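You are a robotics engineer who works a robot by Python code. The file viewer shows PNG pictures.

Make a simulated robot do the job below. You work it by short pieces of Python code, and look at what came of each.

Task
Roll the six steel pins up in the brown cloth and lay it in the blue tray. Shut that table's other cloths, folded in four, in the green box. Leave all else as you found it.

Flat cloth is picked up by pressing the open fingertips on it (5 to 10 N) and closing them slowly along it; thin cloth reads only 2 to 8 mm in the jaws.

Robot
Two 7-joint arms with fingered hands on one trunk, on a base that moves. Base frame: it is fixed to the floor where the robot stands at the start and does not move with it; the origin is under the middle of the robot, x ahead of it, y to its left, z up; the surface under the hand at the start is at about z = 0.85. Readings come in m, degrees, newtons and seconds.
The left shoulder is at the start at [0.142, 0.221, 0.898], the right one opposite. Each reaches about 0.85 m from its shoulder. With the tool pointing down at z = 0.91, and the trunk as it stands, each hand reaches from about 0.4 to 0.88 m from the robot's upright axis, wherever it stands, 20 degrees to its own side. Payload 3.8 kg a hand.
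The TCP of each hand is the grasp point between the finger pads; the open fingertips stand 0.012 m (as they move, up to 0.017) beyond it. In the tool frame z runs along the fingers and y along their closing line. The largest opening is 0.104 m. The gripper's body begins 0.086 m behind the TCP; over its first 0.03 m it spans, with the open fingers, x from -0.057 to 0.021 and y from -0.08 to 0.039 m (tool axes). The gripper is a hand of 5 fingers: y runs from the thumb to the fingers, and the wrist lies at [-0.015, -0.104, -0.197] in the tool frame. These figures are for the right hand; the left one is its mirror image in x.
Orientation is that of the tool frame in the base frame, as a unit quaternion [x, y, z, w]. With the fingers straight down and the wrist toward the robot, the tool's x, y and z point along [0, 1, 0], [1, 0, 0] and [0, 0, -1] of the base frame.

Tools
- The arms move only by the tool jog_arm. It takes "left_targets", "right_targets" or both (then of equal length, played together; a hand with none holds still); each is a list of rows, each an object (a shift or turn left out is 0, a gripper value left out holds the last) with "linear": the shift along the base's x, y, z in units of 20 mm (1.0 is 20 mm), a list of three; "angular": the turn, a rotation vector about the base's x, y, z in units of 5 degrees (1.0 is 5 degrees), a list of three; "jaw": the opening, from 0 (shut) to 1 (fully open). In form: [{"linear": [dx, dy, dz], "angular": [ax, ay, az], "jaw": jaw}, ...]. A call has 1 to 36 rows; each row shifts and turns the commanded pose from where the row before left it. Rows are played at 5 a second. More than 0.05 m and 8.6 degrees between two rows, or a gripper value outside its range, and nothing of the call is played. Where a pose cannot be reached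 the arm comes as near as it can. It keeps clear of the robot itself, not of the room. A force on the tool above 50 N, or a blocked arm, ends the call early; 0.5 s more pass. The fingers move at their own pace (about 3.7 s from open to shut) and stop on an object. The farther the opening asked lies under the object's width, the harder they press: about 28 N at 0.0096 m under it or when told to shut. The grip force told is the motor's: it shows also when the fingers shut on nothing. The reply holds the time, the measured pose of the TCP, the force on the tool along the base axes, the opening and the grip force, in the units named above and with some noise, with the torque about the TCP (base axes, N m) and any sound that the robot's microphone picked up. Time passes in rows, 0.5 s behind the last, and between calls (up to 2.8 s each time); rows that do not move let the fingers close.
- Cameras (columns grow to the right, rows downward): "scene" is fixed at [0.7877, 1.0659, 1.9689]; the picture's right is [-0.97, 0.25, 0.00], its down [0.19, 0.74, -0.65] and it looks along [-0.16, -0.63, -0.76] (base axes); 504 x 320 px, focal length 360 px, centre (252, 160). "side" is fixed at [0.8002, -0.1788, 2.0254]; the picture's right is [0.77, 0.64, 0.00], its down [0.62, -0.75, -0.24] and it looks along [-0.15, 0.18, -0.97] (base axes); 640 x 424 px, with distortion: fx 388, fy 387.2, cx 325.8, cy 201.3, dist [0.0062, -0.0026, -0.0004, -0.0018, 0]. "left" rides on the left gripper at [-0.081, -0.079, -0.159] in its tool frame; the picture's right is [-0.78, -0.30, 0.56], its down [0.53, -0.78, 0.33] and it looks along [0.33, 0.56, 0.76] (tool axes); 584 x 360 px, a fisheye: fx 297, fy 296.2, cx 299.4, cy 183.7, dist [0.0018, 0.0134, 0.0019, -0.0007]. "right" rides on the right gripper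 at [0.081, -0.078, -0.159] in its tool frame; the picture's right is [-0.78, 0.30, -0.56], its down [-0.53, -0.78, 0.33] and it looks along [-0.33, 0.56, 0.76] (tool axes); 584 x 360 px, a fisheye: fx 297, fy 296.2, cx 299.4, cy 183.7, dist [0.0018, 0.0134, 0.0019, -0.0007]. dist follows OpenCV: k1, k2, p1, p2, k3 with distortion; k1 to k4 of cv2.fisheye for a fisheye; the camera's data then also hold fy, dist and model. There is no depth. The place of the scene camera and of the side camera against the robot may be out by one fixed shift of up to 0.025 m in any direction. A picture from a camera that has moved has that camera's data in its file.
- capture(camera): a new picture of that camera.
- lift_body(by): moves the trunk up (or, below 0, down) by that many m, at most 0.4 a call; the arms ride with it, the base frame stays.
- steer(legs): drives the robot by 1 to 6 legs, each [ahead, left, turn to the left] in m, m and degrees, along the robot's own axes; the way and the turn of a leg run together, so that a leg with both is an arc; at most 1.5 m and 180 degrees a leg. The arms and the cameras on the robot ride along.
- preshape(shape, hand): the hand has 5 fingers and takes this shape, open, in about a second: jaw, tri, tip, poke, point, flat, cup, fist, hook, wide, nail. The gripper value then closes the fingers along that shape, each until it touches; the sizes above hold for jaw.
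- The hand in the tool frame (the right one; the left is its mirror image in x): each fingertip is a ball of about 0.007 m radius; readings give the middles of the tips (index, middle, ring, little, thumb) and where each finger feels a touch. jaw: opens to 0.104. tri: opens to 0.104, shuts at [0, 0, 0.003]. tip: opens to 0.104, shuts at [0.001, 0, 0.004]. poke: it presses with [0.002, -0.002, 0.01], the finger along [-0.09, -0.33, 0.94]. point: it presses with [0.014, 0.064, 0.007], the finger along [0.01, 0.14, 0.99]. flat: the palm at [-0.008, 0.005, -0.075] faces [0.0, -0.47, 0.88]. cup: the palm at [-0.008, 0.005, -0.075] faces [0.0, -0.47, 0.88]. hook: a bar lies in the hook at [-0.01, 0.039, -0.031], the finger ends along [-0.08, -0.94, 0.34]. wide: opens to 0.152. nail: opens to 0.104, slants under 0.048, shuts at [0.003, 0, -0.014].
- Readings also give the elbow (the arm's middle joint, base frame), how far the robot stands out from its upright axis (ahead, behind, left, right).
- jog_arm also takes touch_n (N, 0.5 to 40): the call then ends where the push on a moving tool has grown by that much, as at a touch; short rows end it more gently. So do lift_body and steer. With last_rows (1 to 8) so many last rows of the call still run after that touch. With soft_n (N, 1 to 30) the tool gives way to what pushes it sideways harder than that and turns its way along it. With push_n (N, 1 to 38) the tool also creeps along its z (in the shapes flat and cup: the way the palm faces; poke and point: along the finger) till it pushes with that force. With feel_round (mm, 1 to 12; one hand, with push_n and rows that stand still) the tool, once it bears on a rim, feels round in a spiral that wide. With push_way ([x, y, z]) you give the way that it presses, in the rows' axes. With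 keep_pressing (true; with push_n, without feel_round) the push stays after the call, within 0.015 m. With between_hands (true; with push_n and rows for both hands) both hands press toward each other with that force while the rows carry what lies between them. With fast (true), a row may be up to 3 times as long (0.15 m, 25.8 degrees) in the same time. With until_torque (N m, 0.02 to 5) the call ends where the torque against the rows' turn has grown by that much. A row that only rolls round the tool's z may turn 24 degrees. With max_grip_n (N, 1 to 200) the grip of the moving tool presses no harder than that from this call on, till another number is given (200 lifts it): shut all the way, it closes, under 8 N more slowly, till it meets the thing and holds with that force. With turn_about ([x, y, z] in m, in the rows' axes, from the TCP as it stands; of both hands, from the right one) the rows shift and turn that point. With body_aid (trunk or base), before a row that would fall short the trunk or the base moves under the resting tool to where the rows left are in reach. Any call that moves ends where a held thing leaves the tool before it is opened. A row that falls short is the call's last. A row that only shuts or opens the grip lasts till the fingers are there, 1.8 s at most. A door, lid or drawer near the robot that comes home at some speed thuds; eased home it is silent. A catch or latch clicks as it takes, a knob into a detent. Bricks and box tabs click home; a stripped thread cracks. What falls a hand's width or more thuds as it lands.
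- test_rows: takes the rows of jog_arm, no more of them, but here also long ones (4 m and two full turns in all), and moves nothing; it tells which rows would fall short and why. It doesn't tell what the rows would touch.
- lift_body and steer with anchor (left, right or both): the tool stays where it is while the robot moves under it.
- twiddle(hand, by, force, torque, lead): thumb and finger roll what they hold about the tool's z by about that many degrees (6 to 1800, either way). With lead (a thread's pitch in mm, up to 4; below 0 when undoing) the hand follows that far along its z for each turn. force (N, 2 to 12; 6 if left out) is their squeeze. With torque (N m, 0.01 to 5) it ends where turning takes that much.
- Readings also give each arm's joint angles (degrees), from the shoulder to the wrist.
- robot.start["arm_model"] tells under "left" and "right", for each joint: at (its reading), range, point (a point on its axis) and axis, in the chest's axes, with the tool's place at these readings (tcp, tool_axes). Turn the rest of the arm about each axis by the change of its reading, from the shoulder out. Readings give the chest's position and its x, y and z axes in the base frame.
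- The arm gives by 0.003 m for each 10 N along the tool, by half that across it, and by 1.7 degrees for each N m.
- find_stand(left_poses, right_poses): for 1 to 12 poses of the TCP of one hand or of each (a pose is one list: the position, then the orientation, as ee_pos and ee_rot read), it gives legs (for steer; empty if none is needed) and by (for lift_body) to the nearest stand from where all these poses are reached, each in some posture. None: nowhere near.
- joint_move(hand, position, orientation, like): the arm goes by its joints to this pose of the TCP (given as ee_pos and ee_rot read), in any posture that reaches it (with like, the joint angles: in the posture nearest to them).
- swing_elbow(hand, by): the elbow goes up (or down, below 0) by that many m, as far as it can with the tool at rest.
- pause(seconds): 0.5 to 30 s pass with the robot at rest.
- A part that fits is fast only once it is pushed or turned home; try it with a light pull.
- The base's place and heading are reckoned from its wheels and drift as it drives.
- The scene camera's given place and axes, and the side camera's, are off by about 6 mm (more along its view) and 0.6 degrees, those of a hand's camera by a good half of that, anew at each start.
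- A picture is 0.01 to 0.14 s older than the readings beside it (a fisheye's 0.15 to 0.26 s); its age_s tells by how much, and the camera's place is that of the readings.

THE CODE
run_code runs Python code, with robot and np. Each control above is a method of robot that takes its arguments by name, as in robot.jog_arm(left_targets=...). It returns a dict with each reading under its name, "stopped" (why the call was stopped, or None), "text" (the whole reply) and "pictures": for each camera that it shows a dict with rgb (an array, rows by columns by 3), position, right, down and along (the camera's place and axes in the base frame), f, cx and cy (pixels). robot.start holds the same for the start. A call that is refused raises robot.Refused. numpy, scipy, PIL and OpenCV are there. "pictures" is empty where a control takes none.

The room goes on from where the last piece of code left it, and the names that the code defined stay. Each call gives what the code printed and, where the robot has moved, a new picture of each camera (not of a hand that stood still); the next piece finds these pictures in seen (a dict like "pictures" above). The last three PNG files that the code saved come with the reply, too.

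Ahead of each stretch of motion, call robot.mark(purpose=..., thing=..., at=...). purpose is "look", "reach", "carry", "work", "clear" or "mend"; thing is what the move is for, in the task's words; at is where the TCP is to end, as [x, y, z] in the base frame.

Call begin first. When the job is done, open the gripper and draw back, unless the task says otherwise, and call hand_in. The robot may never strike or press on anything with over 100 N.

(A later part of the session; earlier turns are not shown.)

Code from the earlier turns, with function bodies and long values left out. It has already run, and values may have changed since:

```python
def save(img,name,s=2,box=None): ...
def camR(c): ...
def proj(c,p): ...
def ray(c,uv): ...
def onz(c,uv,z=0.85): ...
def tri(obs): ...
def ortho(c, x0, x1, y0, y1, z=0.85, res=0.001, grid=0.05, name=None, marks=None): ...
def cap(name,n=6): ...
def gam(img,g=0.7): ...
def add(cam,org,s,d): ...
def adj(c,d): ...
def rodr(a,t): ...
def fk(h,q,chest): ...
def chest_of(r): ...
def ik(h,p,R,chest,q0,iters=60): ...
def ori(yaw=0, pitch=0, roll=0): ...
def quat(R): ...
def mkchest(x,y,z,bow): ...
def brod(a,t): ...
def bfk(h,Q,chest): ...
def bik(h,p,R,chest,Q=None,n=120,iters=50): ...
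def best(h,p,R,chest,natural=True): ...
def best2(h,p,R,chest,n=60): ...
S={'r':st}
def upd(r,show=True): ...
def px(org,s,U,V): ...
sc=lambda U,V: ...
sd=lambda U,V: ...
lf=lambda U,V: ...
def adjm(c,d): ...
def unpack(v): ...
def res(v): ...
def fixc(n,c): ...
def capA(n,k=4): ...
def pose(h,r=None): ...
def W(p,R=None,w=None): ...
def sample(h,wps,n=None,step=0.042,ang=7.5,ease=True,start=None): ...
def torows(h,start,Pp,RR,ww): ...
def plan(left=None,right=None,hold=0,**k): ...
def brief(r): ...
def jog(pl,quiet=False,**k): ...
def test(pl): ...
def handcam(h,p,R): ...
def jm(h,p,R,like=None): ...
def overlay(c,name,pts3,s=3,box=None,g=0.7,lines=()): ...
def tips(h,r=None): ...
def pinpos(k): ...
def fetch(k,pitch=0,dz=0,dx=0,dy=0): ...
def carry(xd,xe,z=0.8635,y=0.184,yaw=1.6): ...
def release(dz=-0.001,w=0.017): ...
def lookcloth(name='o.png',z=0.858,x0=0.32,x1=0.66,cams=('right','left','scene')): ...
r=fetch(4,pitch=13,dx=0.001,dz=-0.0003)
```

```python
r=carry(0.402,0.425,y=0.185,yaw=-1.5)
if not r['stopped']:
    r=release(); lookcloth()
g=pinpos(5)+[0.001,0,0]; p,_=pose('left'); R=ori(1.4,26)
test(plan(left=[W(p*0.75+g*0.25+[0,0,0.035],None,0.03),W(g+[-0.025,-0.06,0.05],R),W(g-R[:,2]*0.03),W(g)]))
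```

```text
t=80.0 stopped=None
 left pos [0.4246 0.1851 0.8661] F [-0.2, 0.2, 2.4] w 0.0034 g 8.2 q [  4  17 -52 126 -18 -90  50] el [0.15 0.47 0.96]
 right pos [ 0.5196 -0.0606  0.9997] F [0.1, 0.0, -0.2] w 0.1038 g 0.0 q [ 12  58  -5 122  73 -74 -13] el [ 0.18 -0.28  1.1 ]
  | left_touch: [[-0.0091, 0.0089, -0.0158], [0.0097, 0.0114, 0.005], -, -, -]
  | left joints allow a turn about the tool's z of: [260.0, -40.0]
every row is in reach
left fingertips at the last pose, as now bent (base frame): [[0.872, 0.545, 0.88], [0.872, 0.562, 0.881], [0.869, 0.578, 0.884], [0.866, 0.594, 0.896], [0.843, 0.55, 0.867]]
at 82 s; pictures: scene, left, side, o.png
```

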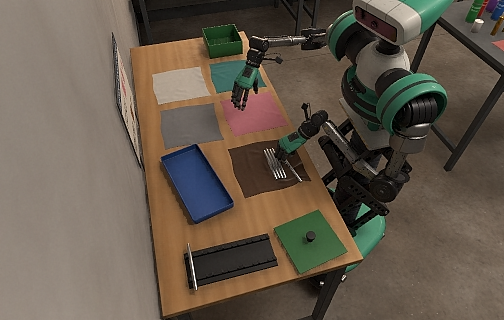

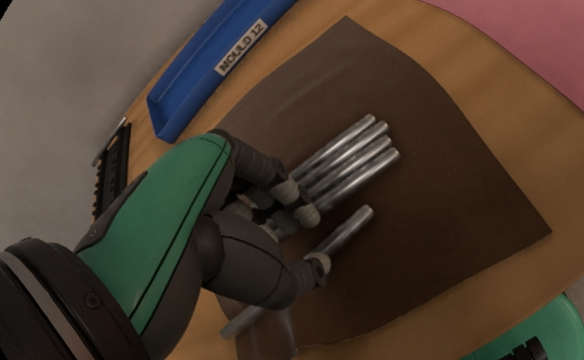

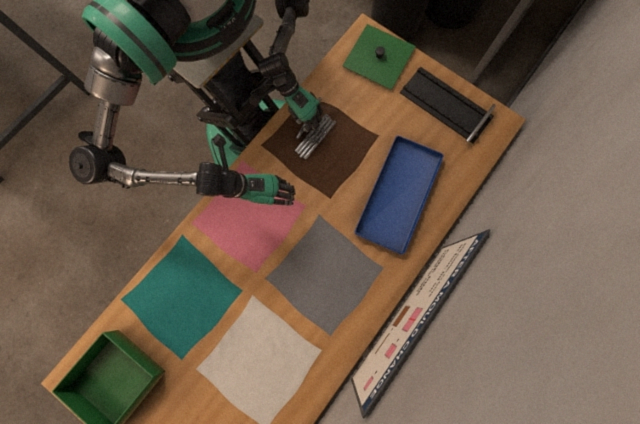

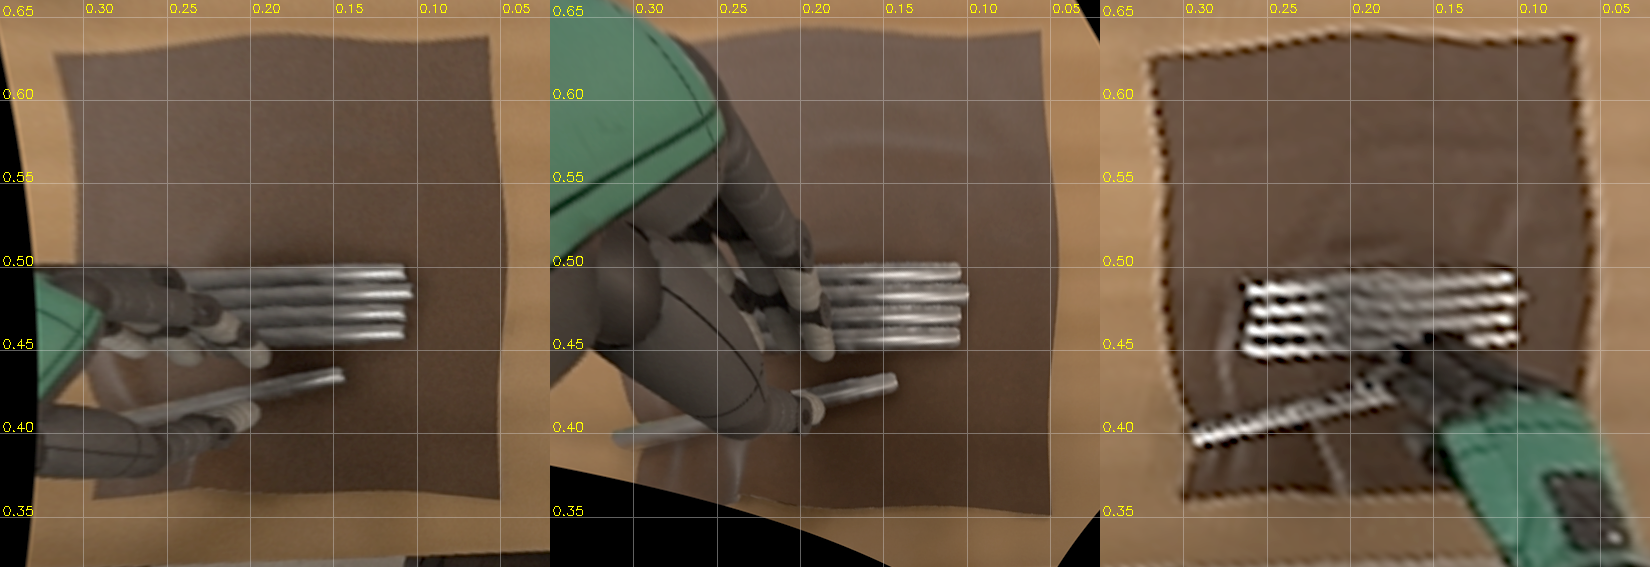

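```python
C2={k:capA(k,6) for k in ['left','right','side','scene']}
save(gam(C2['left']['rgb'],0.55),'l.png',5,(190,90,450,360))
save(gam(C2['right']['rgb'],0.55),'r.png',7,(20,0,200,160))
save(gam(C2['scene']['rgb'],0.6),'scene.png',12,(235,135,325,200))
```

```text
at 82 s; pictures: l.png, r.png, scene.png
```

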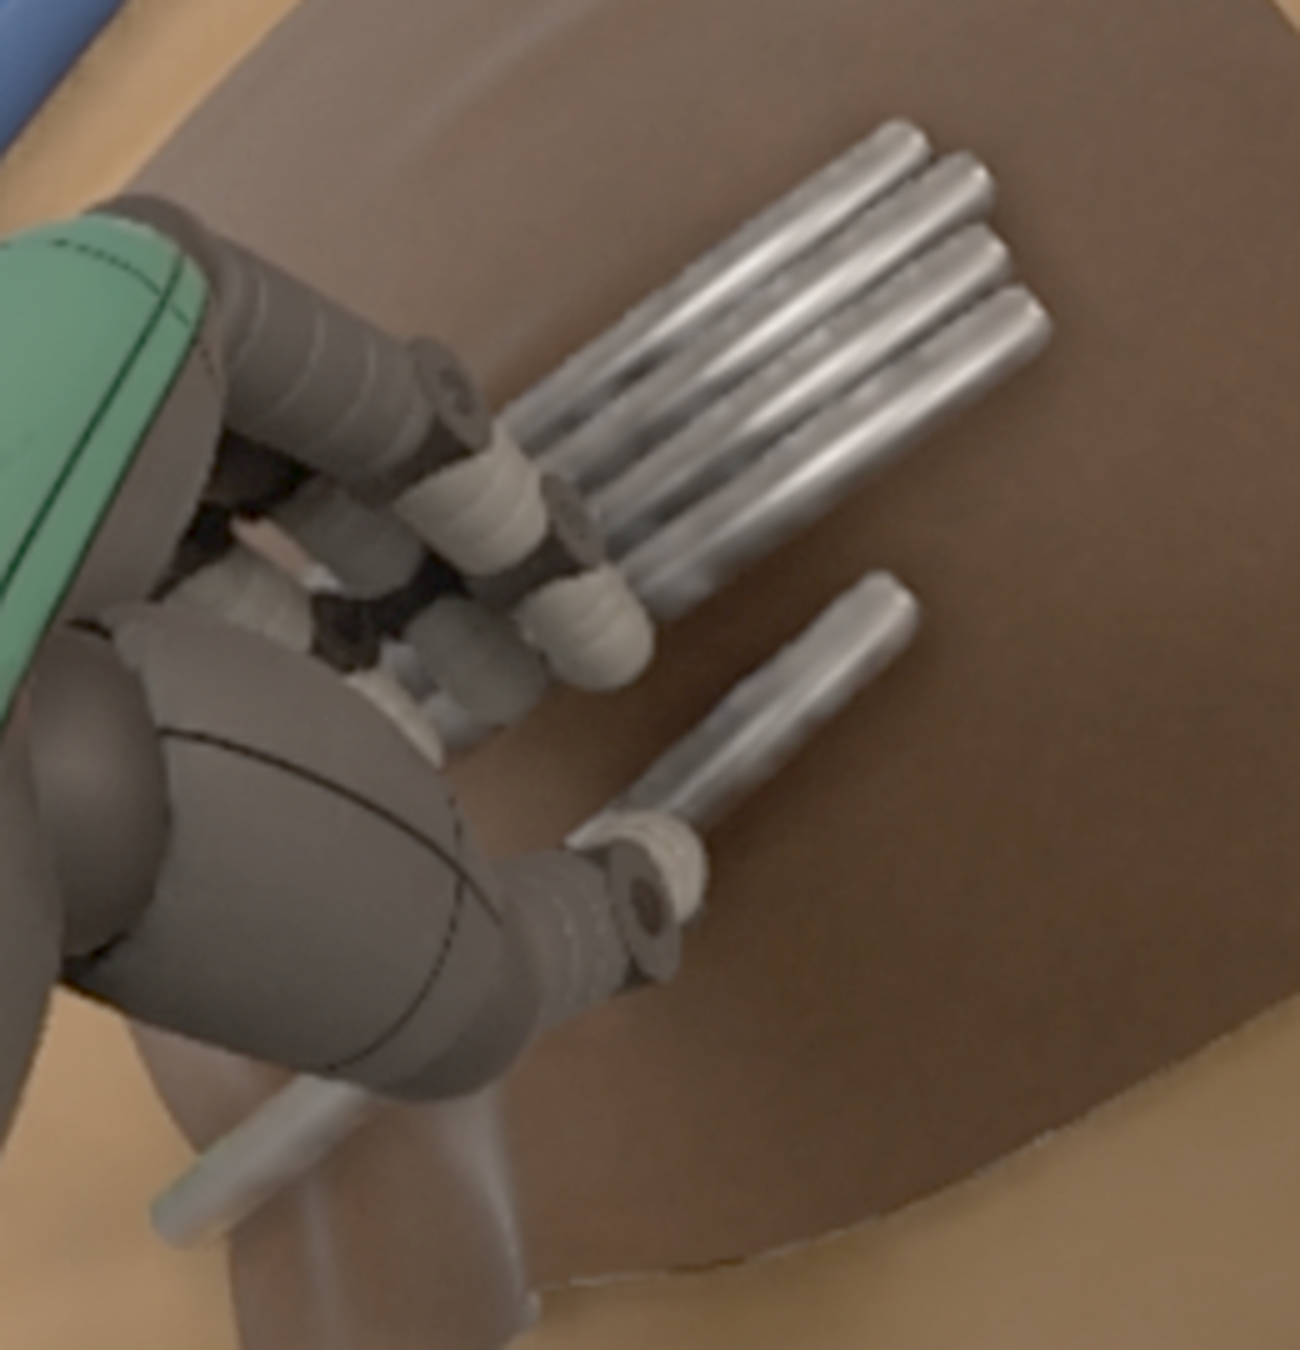

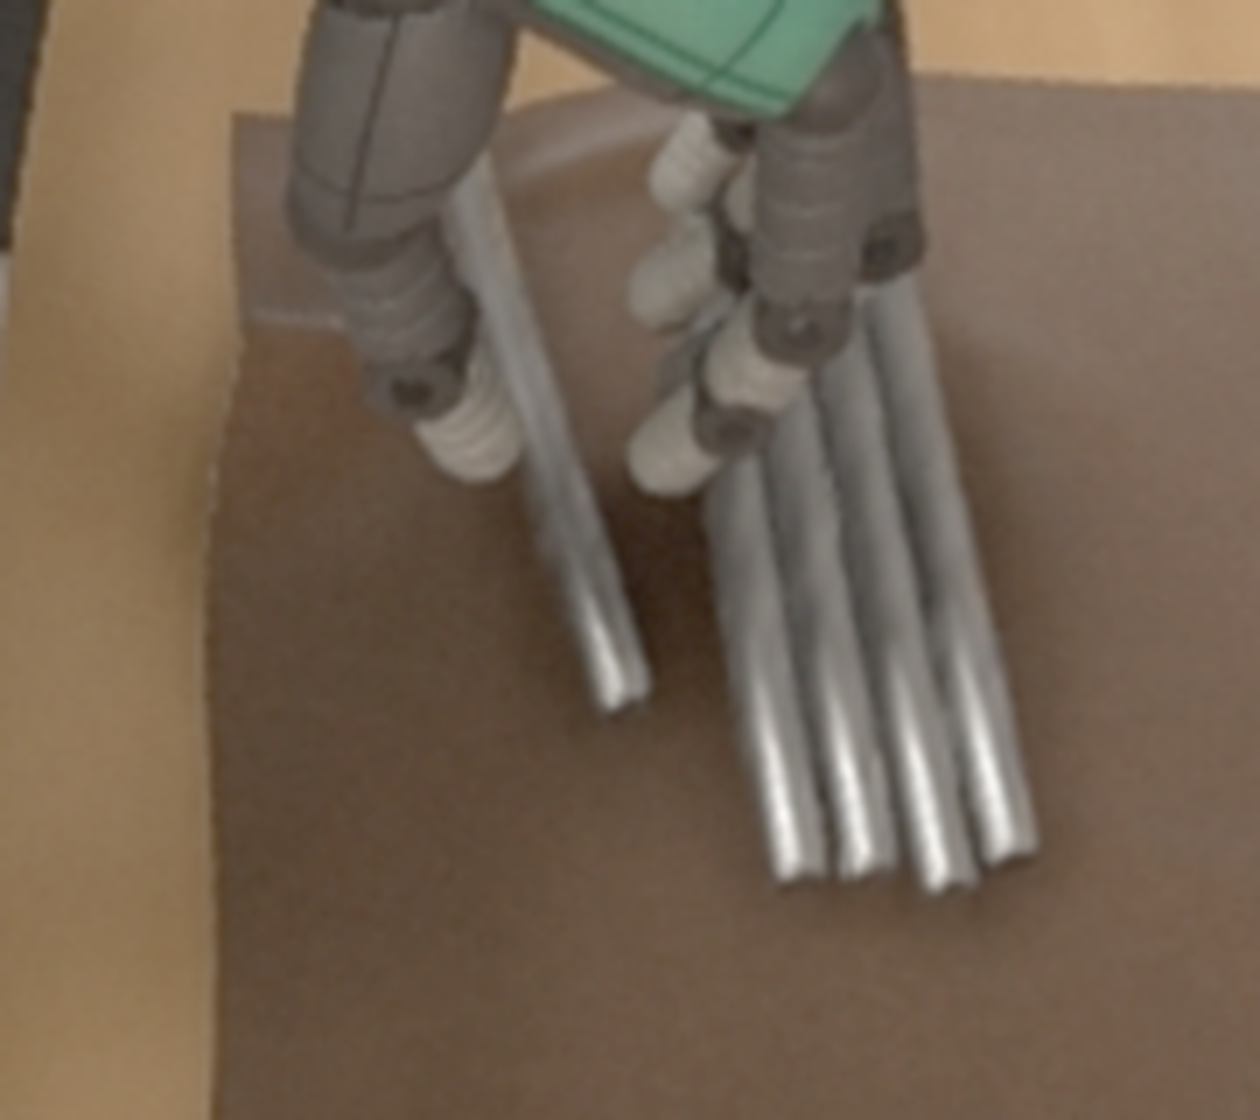

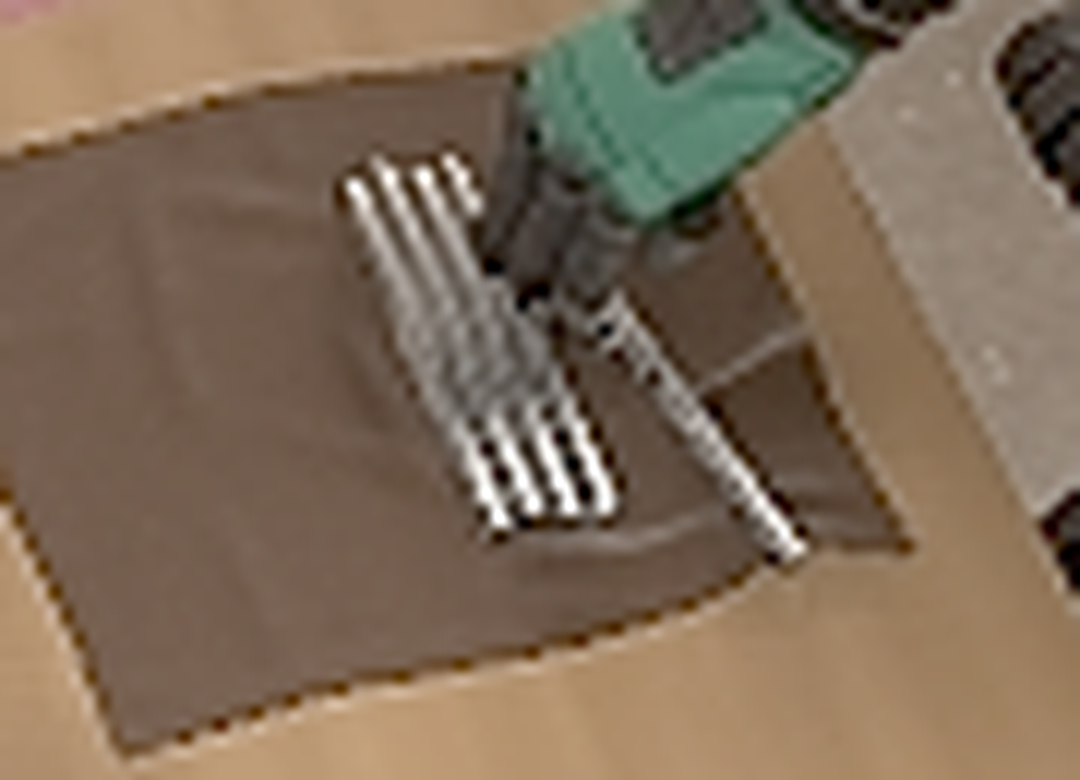

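```python
a=onz(C2['left'],px((190,90),5,895,597),0.858); b=onz(C2['left'],px((190,90),5,172,1226),0.859)
print(a,b,np.linalg.norm(a-b)); 
print([onz(C2['left'],px((190,90),5,*u),0.858) for u in [(912,133),(977,170),(990,243),(1032,303)]])
m=(a+b)/2; yw=np.degrees(np.arctan2((a-b)[0],-(a-b)[1])); print(m,yw,pose('left')[0])
g=np.array([m[0]+0.001,a[1]+0.079*np.cos(np.radians(yw)),0.8625])
robot.mark(purpose='mend',thing='steel pin',at=[float(x) for x in g])
r=jog(plan(left=[W(g+[0,0,0.018],ori(yw),0.024),W(g)],step=0.015))
print(r['left_fingertips'])
save(gam(capA('left')['rgb'],0.55),'l.png',5,(190,90,450,360))
```

```text
[0.4317 0.1438 0.858 ] [0.3956 0.307  0.859 ] 0.1671466604340893
[array([0.4981, 0.1047, 0.858 ]), array([0.4845, 0.0999, 0.858 ]), array([0.4719, 0.1049, 0.858 ]), array([0.459 , 0.1049, 0.858 ])]
[0.4136 0.2254 0.8585] 12.445962572528328 [0.425  0.1848 0.8864]
t=83.7 stopped=None
 left pos [0.4144 0.2207 0.8624] F [0.0, -0.3, 0.6] w 0.0238 g 0.0 q [  0  18 -50 129 -24 -95  59] el [0.13 0.47 0.96]
 right pos [ 0.5198 -0.0605  0.9998] F [-0.2, 0.1, -0.2] w 0.1038 g 0.0 q [ 12  58  -5 122  73 -74 -13] el [ 0.18 -0.28  1.09]
  | left joints allow a turn about the tool's z of: [280.0, -40.0]
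[[-0.0062, 0.0193, 0.0039], [0.0109, 0.0186, 0.0042], [0.0279, 0.0196, 0.0001], [0.0429, 0.0218, -0.012], [-0.0002, -0.0203, 0.0028]]
at 84 s; pictures: scene, left, side, l.png
```

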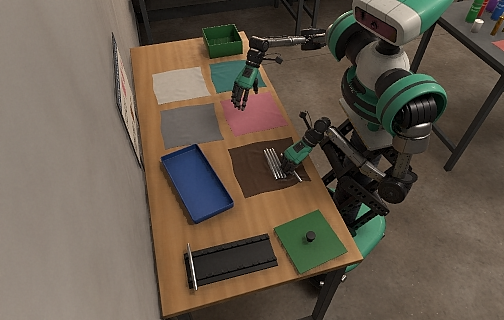

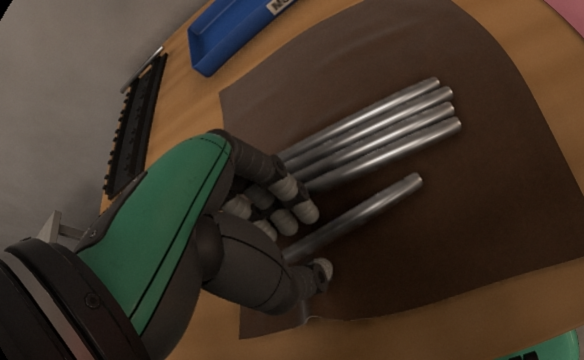

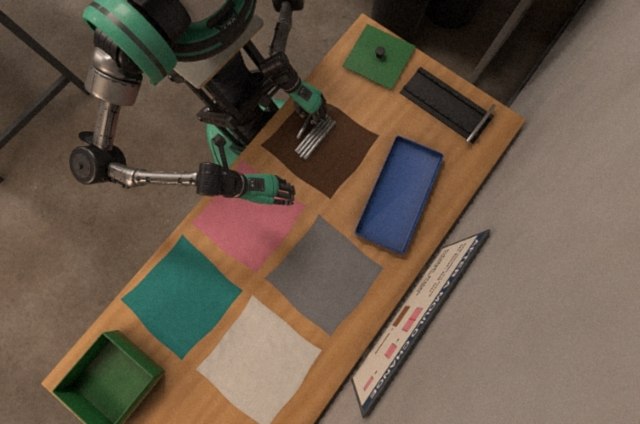

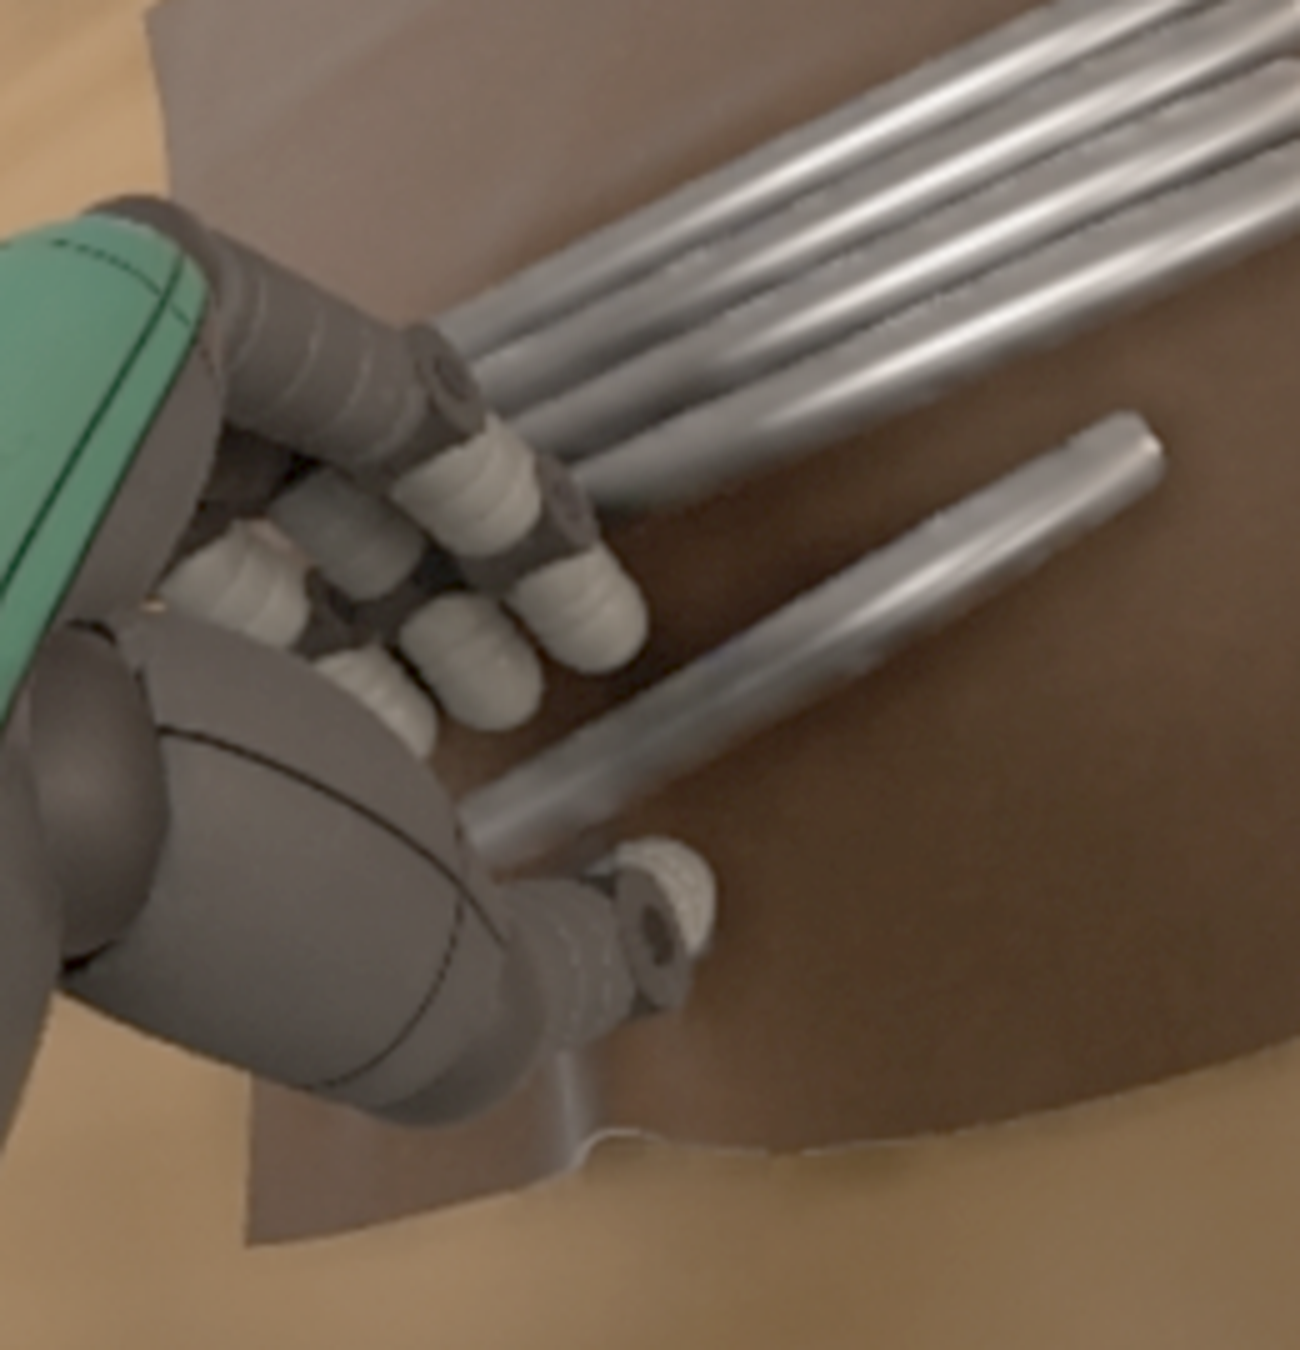

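```python
r=jog({'left_targets':[{'linear':[0,0,-0.06],'jaw':0.016/0.104},{'linear':[0,0,-0.06],'jaw':0.0},{'jaw':0.0}]},max_grip_n=7); print(r['left_fingertips'])
```

```text
t=84.7 stopped=None
 left pos [0.4153 0.2211 0.8611] F [1.2, 0.3, 3.5] w 0.0180 g 7.5 q [  0  18 -50 128 -24 -95  60] el [0.13 0.47 0.96]
 right pos [ 0.5196 -0.0606  0.9997] F [-0.2, 0.0, 0.0] w 0.1038 g 0.0 q [ 12  58  -5 122  73 -74 -13] el [ 0.18 -0.28  1.09]
  | left_touch: [[-0.0059, 0.0083, 0.0041], -, [0.0271, 0.0069, 0.0019], -, [-0.0008, -0.003, 0.0027]]
  | left joints allow a turn about the tool's z of: [280.0, -40.0]
[[-0.0067, 0.0148, 0.0026], [0.0111, 0.0148, 0.0024], [0.0266, 0.0135, 0.0008], [0.0433, 0.014, -0.0121], [-0.0011, -0.0094, 0.0018]]
at 85 s; pictures: scene, left, side
```

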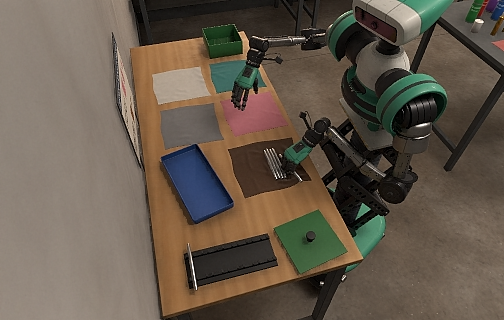

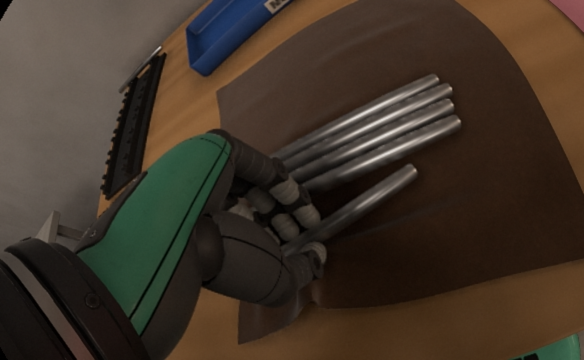

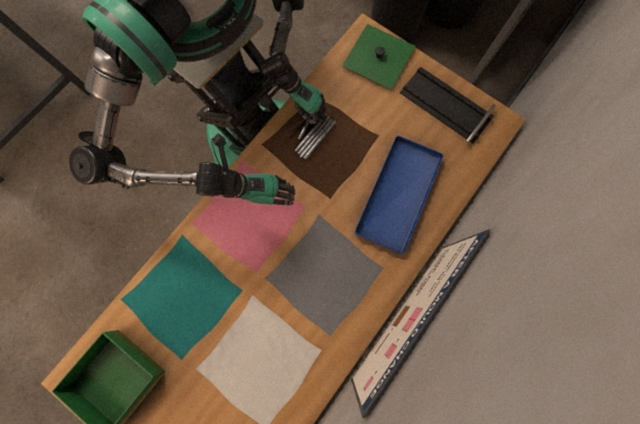

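```python
robot.mark(purpose='mend',thing='steel pin',at=[0.425,0.184,0.863])
r=jog({'left_targets':[{'linear':[0,0,0.2]}]*3}); print(r['left_fingertips'])
save(gam(capA('left')['rgb'],0.55),'l.png',5,(190,60,480,360))
save(gam(capA('right')['rgb'],0.55),'r.png',7,(20,0,200,160))
```

```text
t=85.8 stopped=stopped in row 3 (left hand): the held thing left the tool; the commanded pose is now the measured one
 left pos [0.4145 0.2209 0.8715] F [-0.1, 0.3, 0.2] w 0.0092 g 0.0 q [  0  18 -50 130 -24 -97  58] el [0.13 0.47 0.96]
 right pos [ 0.5197 -0.0606  0.9997] F [0.0, -0.1, -0.2] w 0.1038 g 0.0 q [ 12  58  -5 122  73 -74 -13] el [ 0.18 -0.28  1.09]
  | left joints allow a turn about the tool's z of: [280.0, -40.0]
  | stopped in row 3 (left hand): the held thing left the tool; the commanded pose is now the measured one
[[-0.006, 0.0126, 0.0048], [0.0107, 0.0116, 0.0036], [0.0273, 0.0089, 0.0002], [0.0434, 0.0094, -0.0121], [-0.0007, -0.0093, 0.0024]]
at 86 s; pictures: scene, left, side, l.png, r.png
```

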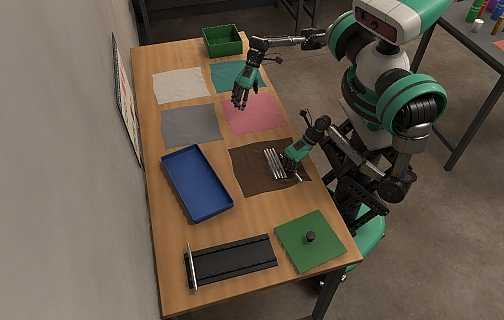

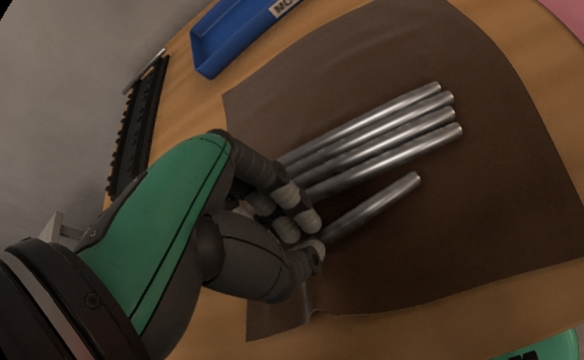

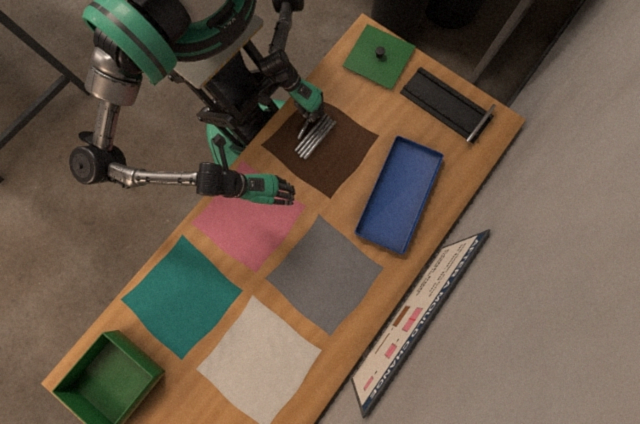

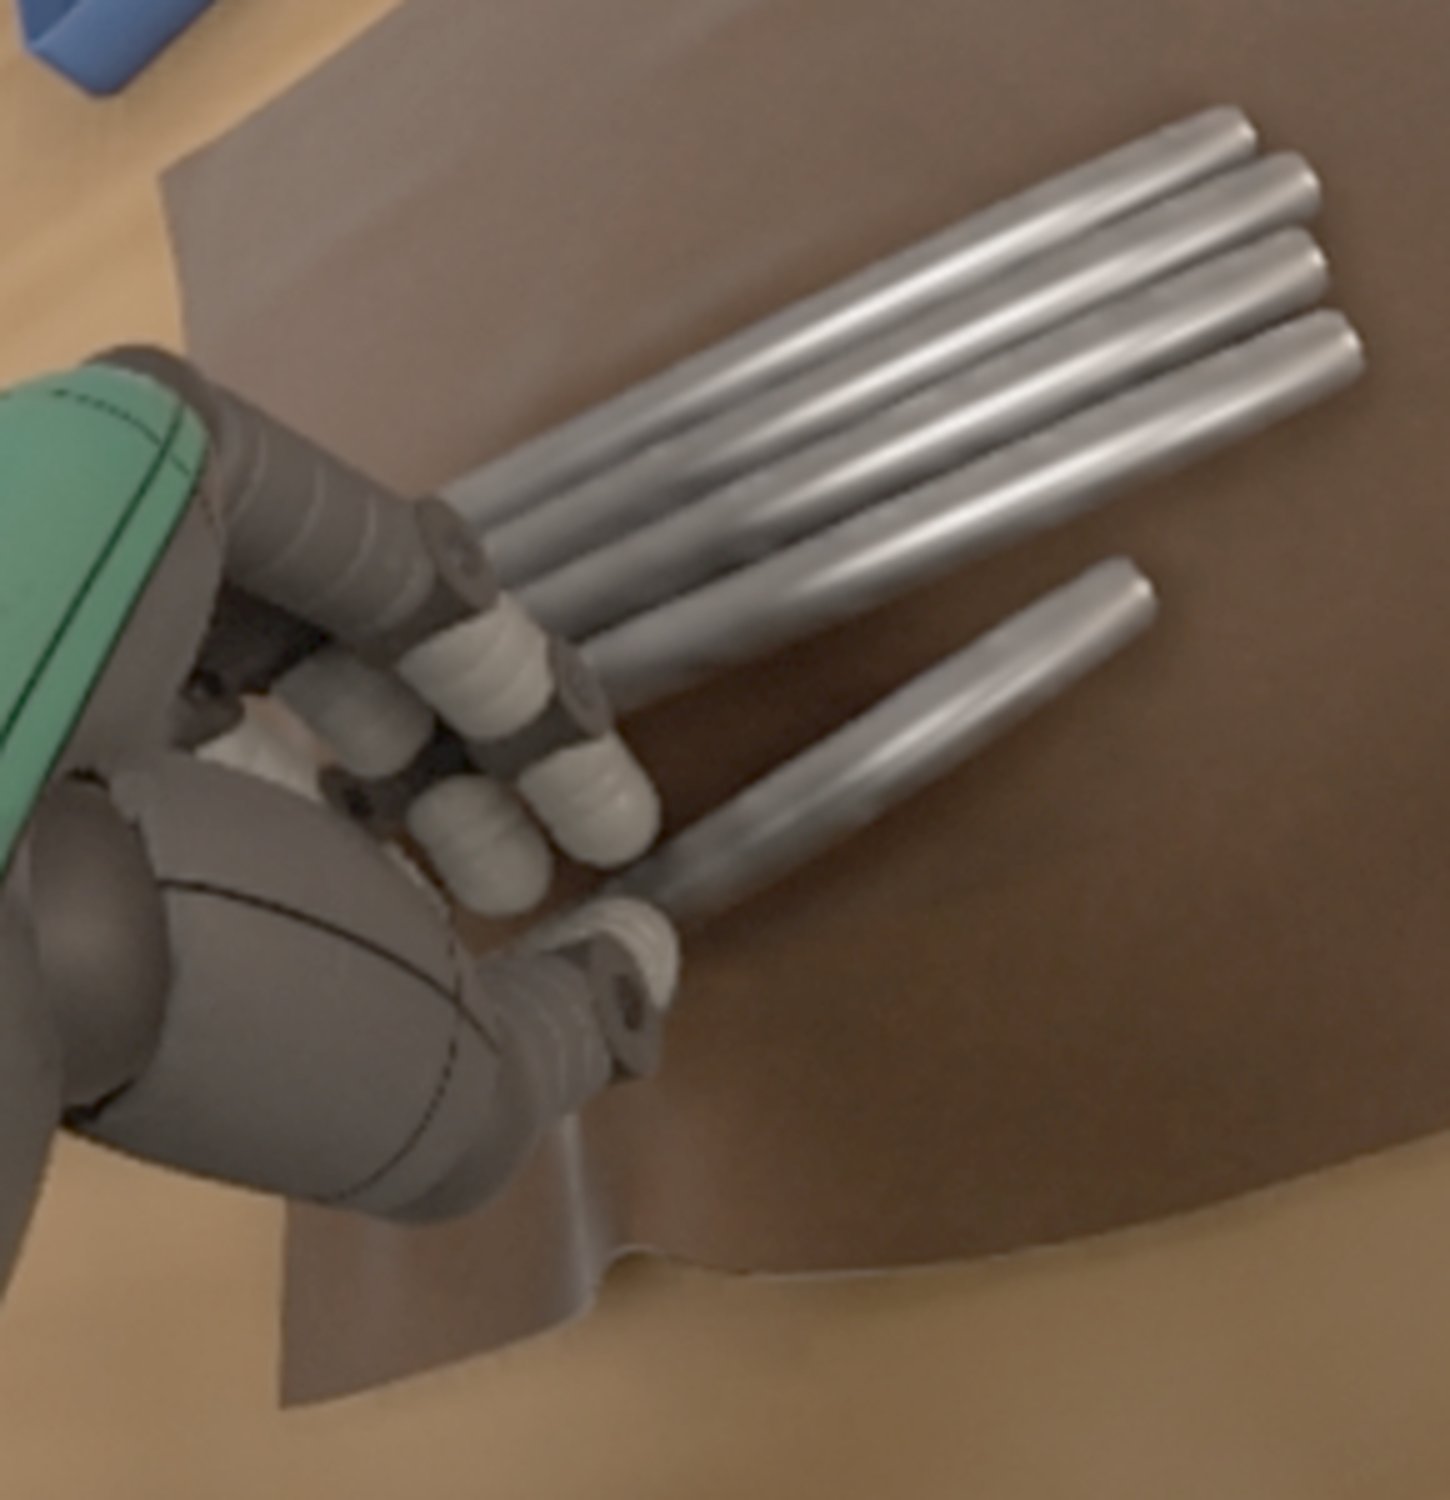

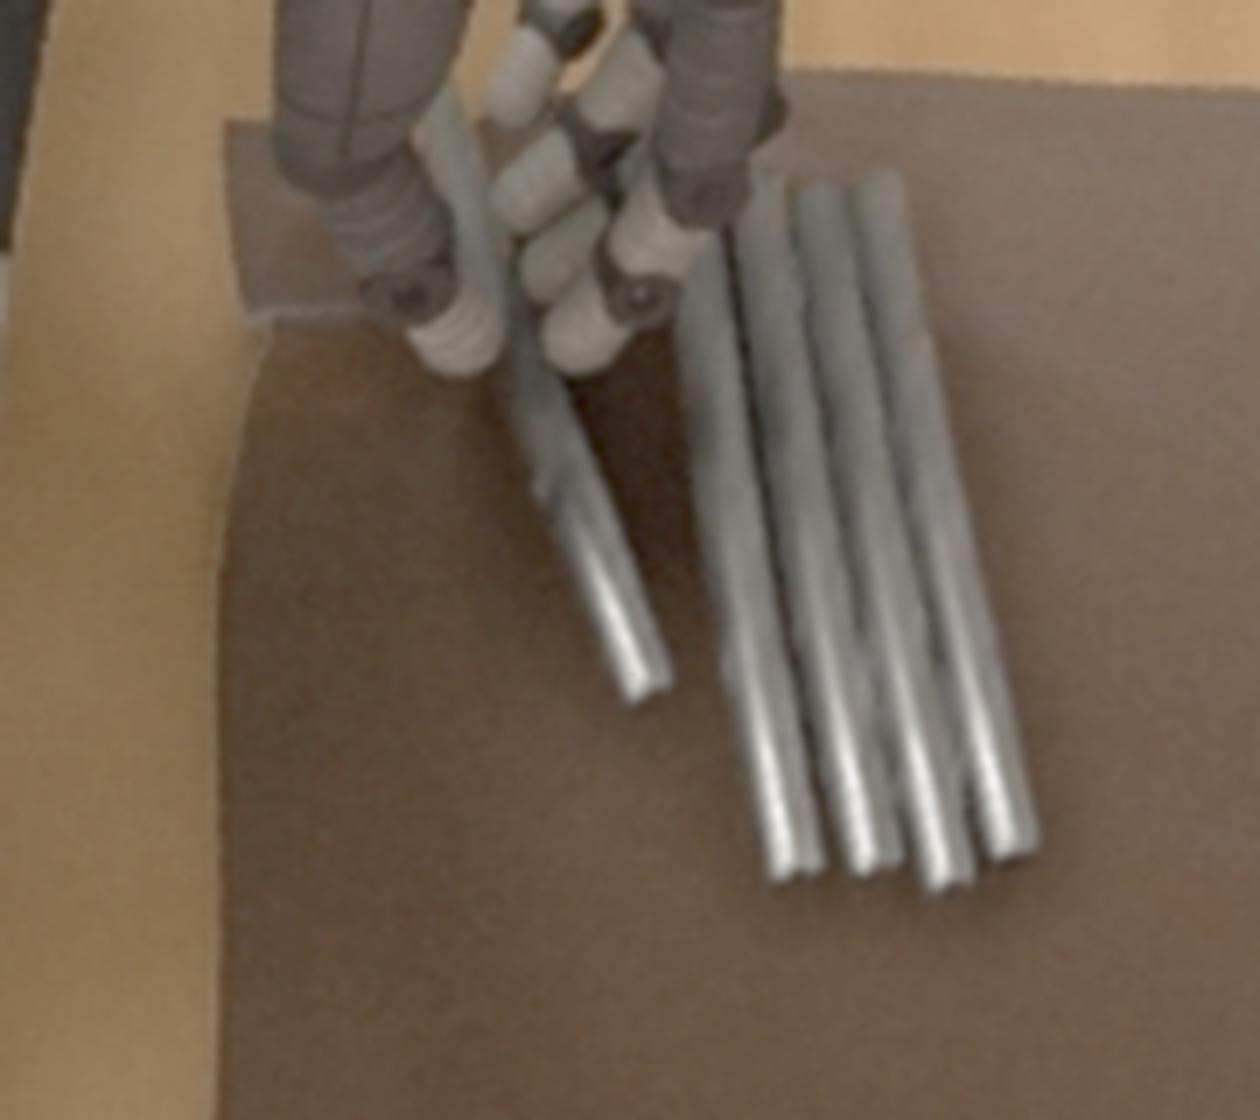

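```python
robot.mark(purpose='mend',thing='steel pin',at=[0.418,0.22,0.85])
r=jog({'left_targets':[{'linear':[0,0,0.5]},{'linear':[0,0,0.4]}]},quiet=True)
r=robot.preshape(shape='nail',hand='left'); S['r']=r; print(r['left_fingertips'],r['left_width'])
r=jog({'left_targets':[{'jaw':0.022/0.104}]*2}); print(r['left_fingertips'])
cl=capA('left'); save(gam(cl['rgb'],0.55),'l.png',5,(190,60,480,360))
save(gam(capA('right')['rgb'],0.55),'r.png',7,(20,0,200,160))
```

```text
[[-0.0009, 0.0565, 0.003], [0.0085, -0.0037, -0.0448], [0.0255, -0.0079, -0.0524], [0.0361, -0.009, -0.0582], [-0.0001, -0.0577, 0.0022]] 0.0953
t=90.4 stopped=None
 left pos [0.4147 0.221  0.8897] F [0.4, -0.4, 0.3] w 0.0231 g 0.0 q [   1   16  -50  132  -24 -100   56] el [0.13 0.46 0.96]
 right pos [ 0.5197 -0.0606  0.9997] F [-0.2, 0.0, -0.2] w 0.1038 g 0.0 q [ 12  58  -5 122  73 -74 -13] el [ 0.18 -0.28  1.09]
  | left_mean force: [0.43, -0.25, 0.16]
  | right_mean force: [-0.08, 0.0, -0.16]
  | left joints allow a turn about the tool's z of: [280.0, -30.0]
[[-0.0026, 0.0181, -0.0142], [0.0085, -0.004, -0.0473], [0.0241, -0.0075, -0.0554], [0.0358, -0.009, -0.062], [-0.0019, -0.0186, -0.0146]]
at 90 s; pictures: scene, left, side, l.png, r.png
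```

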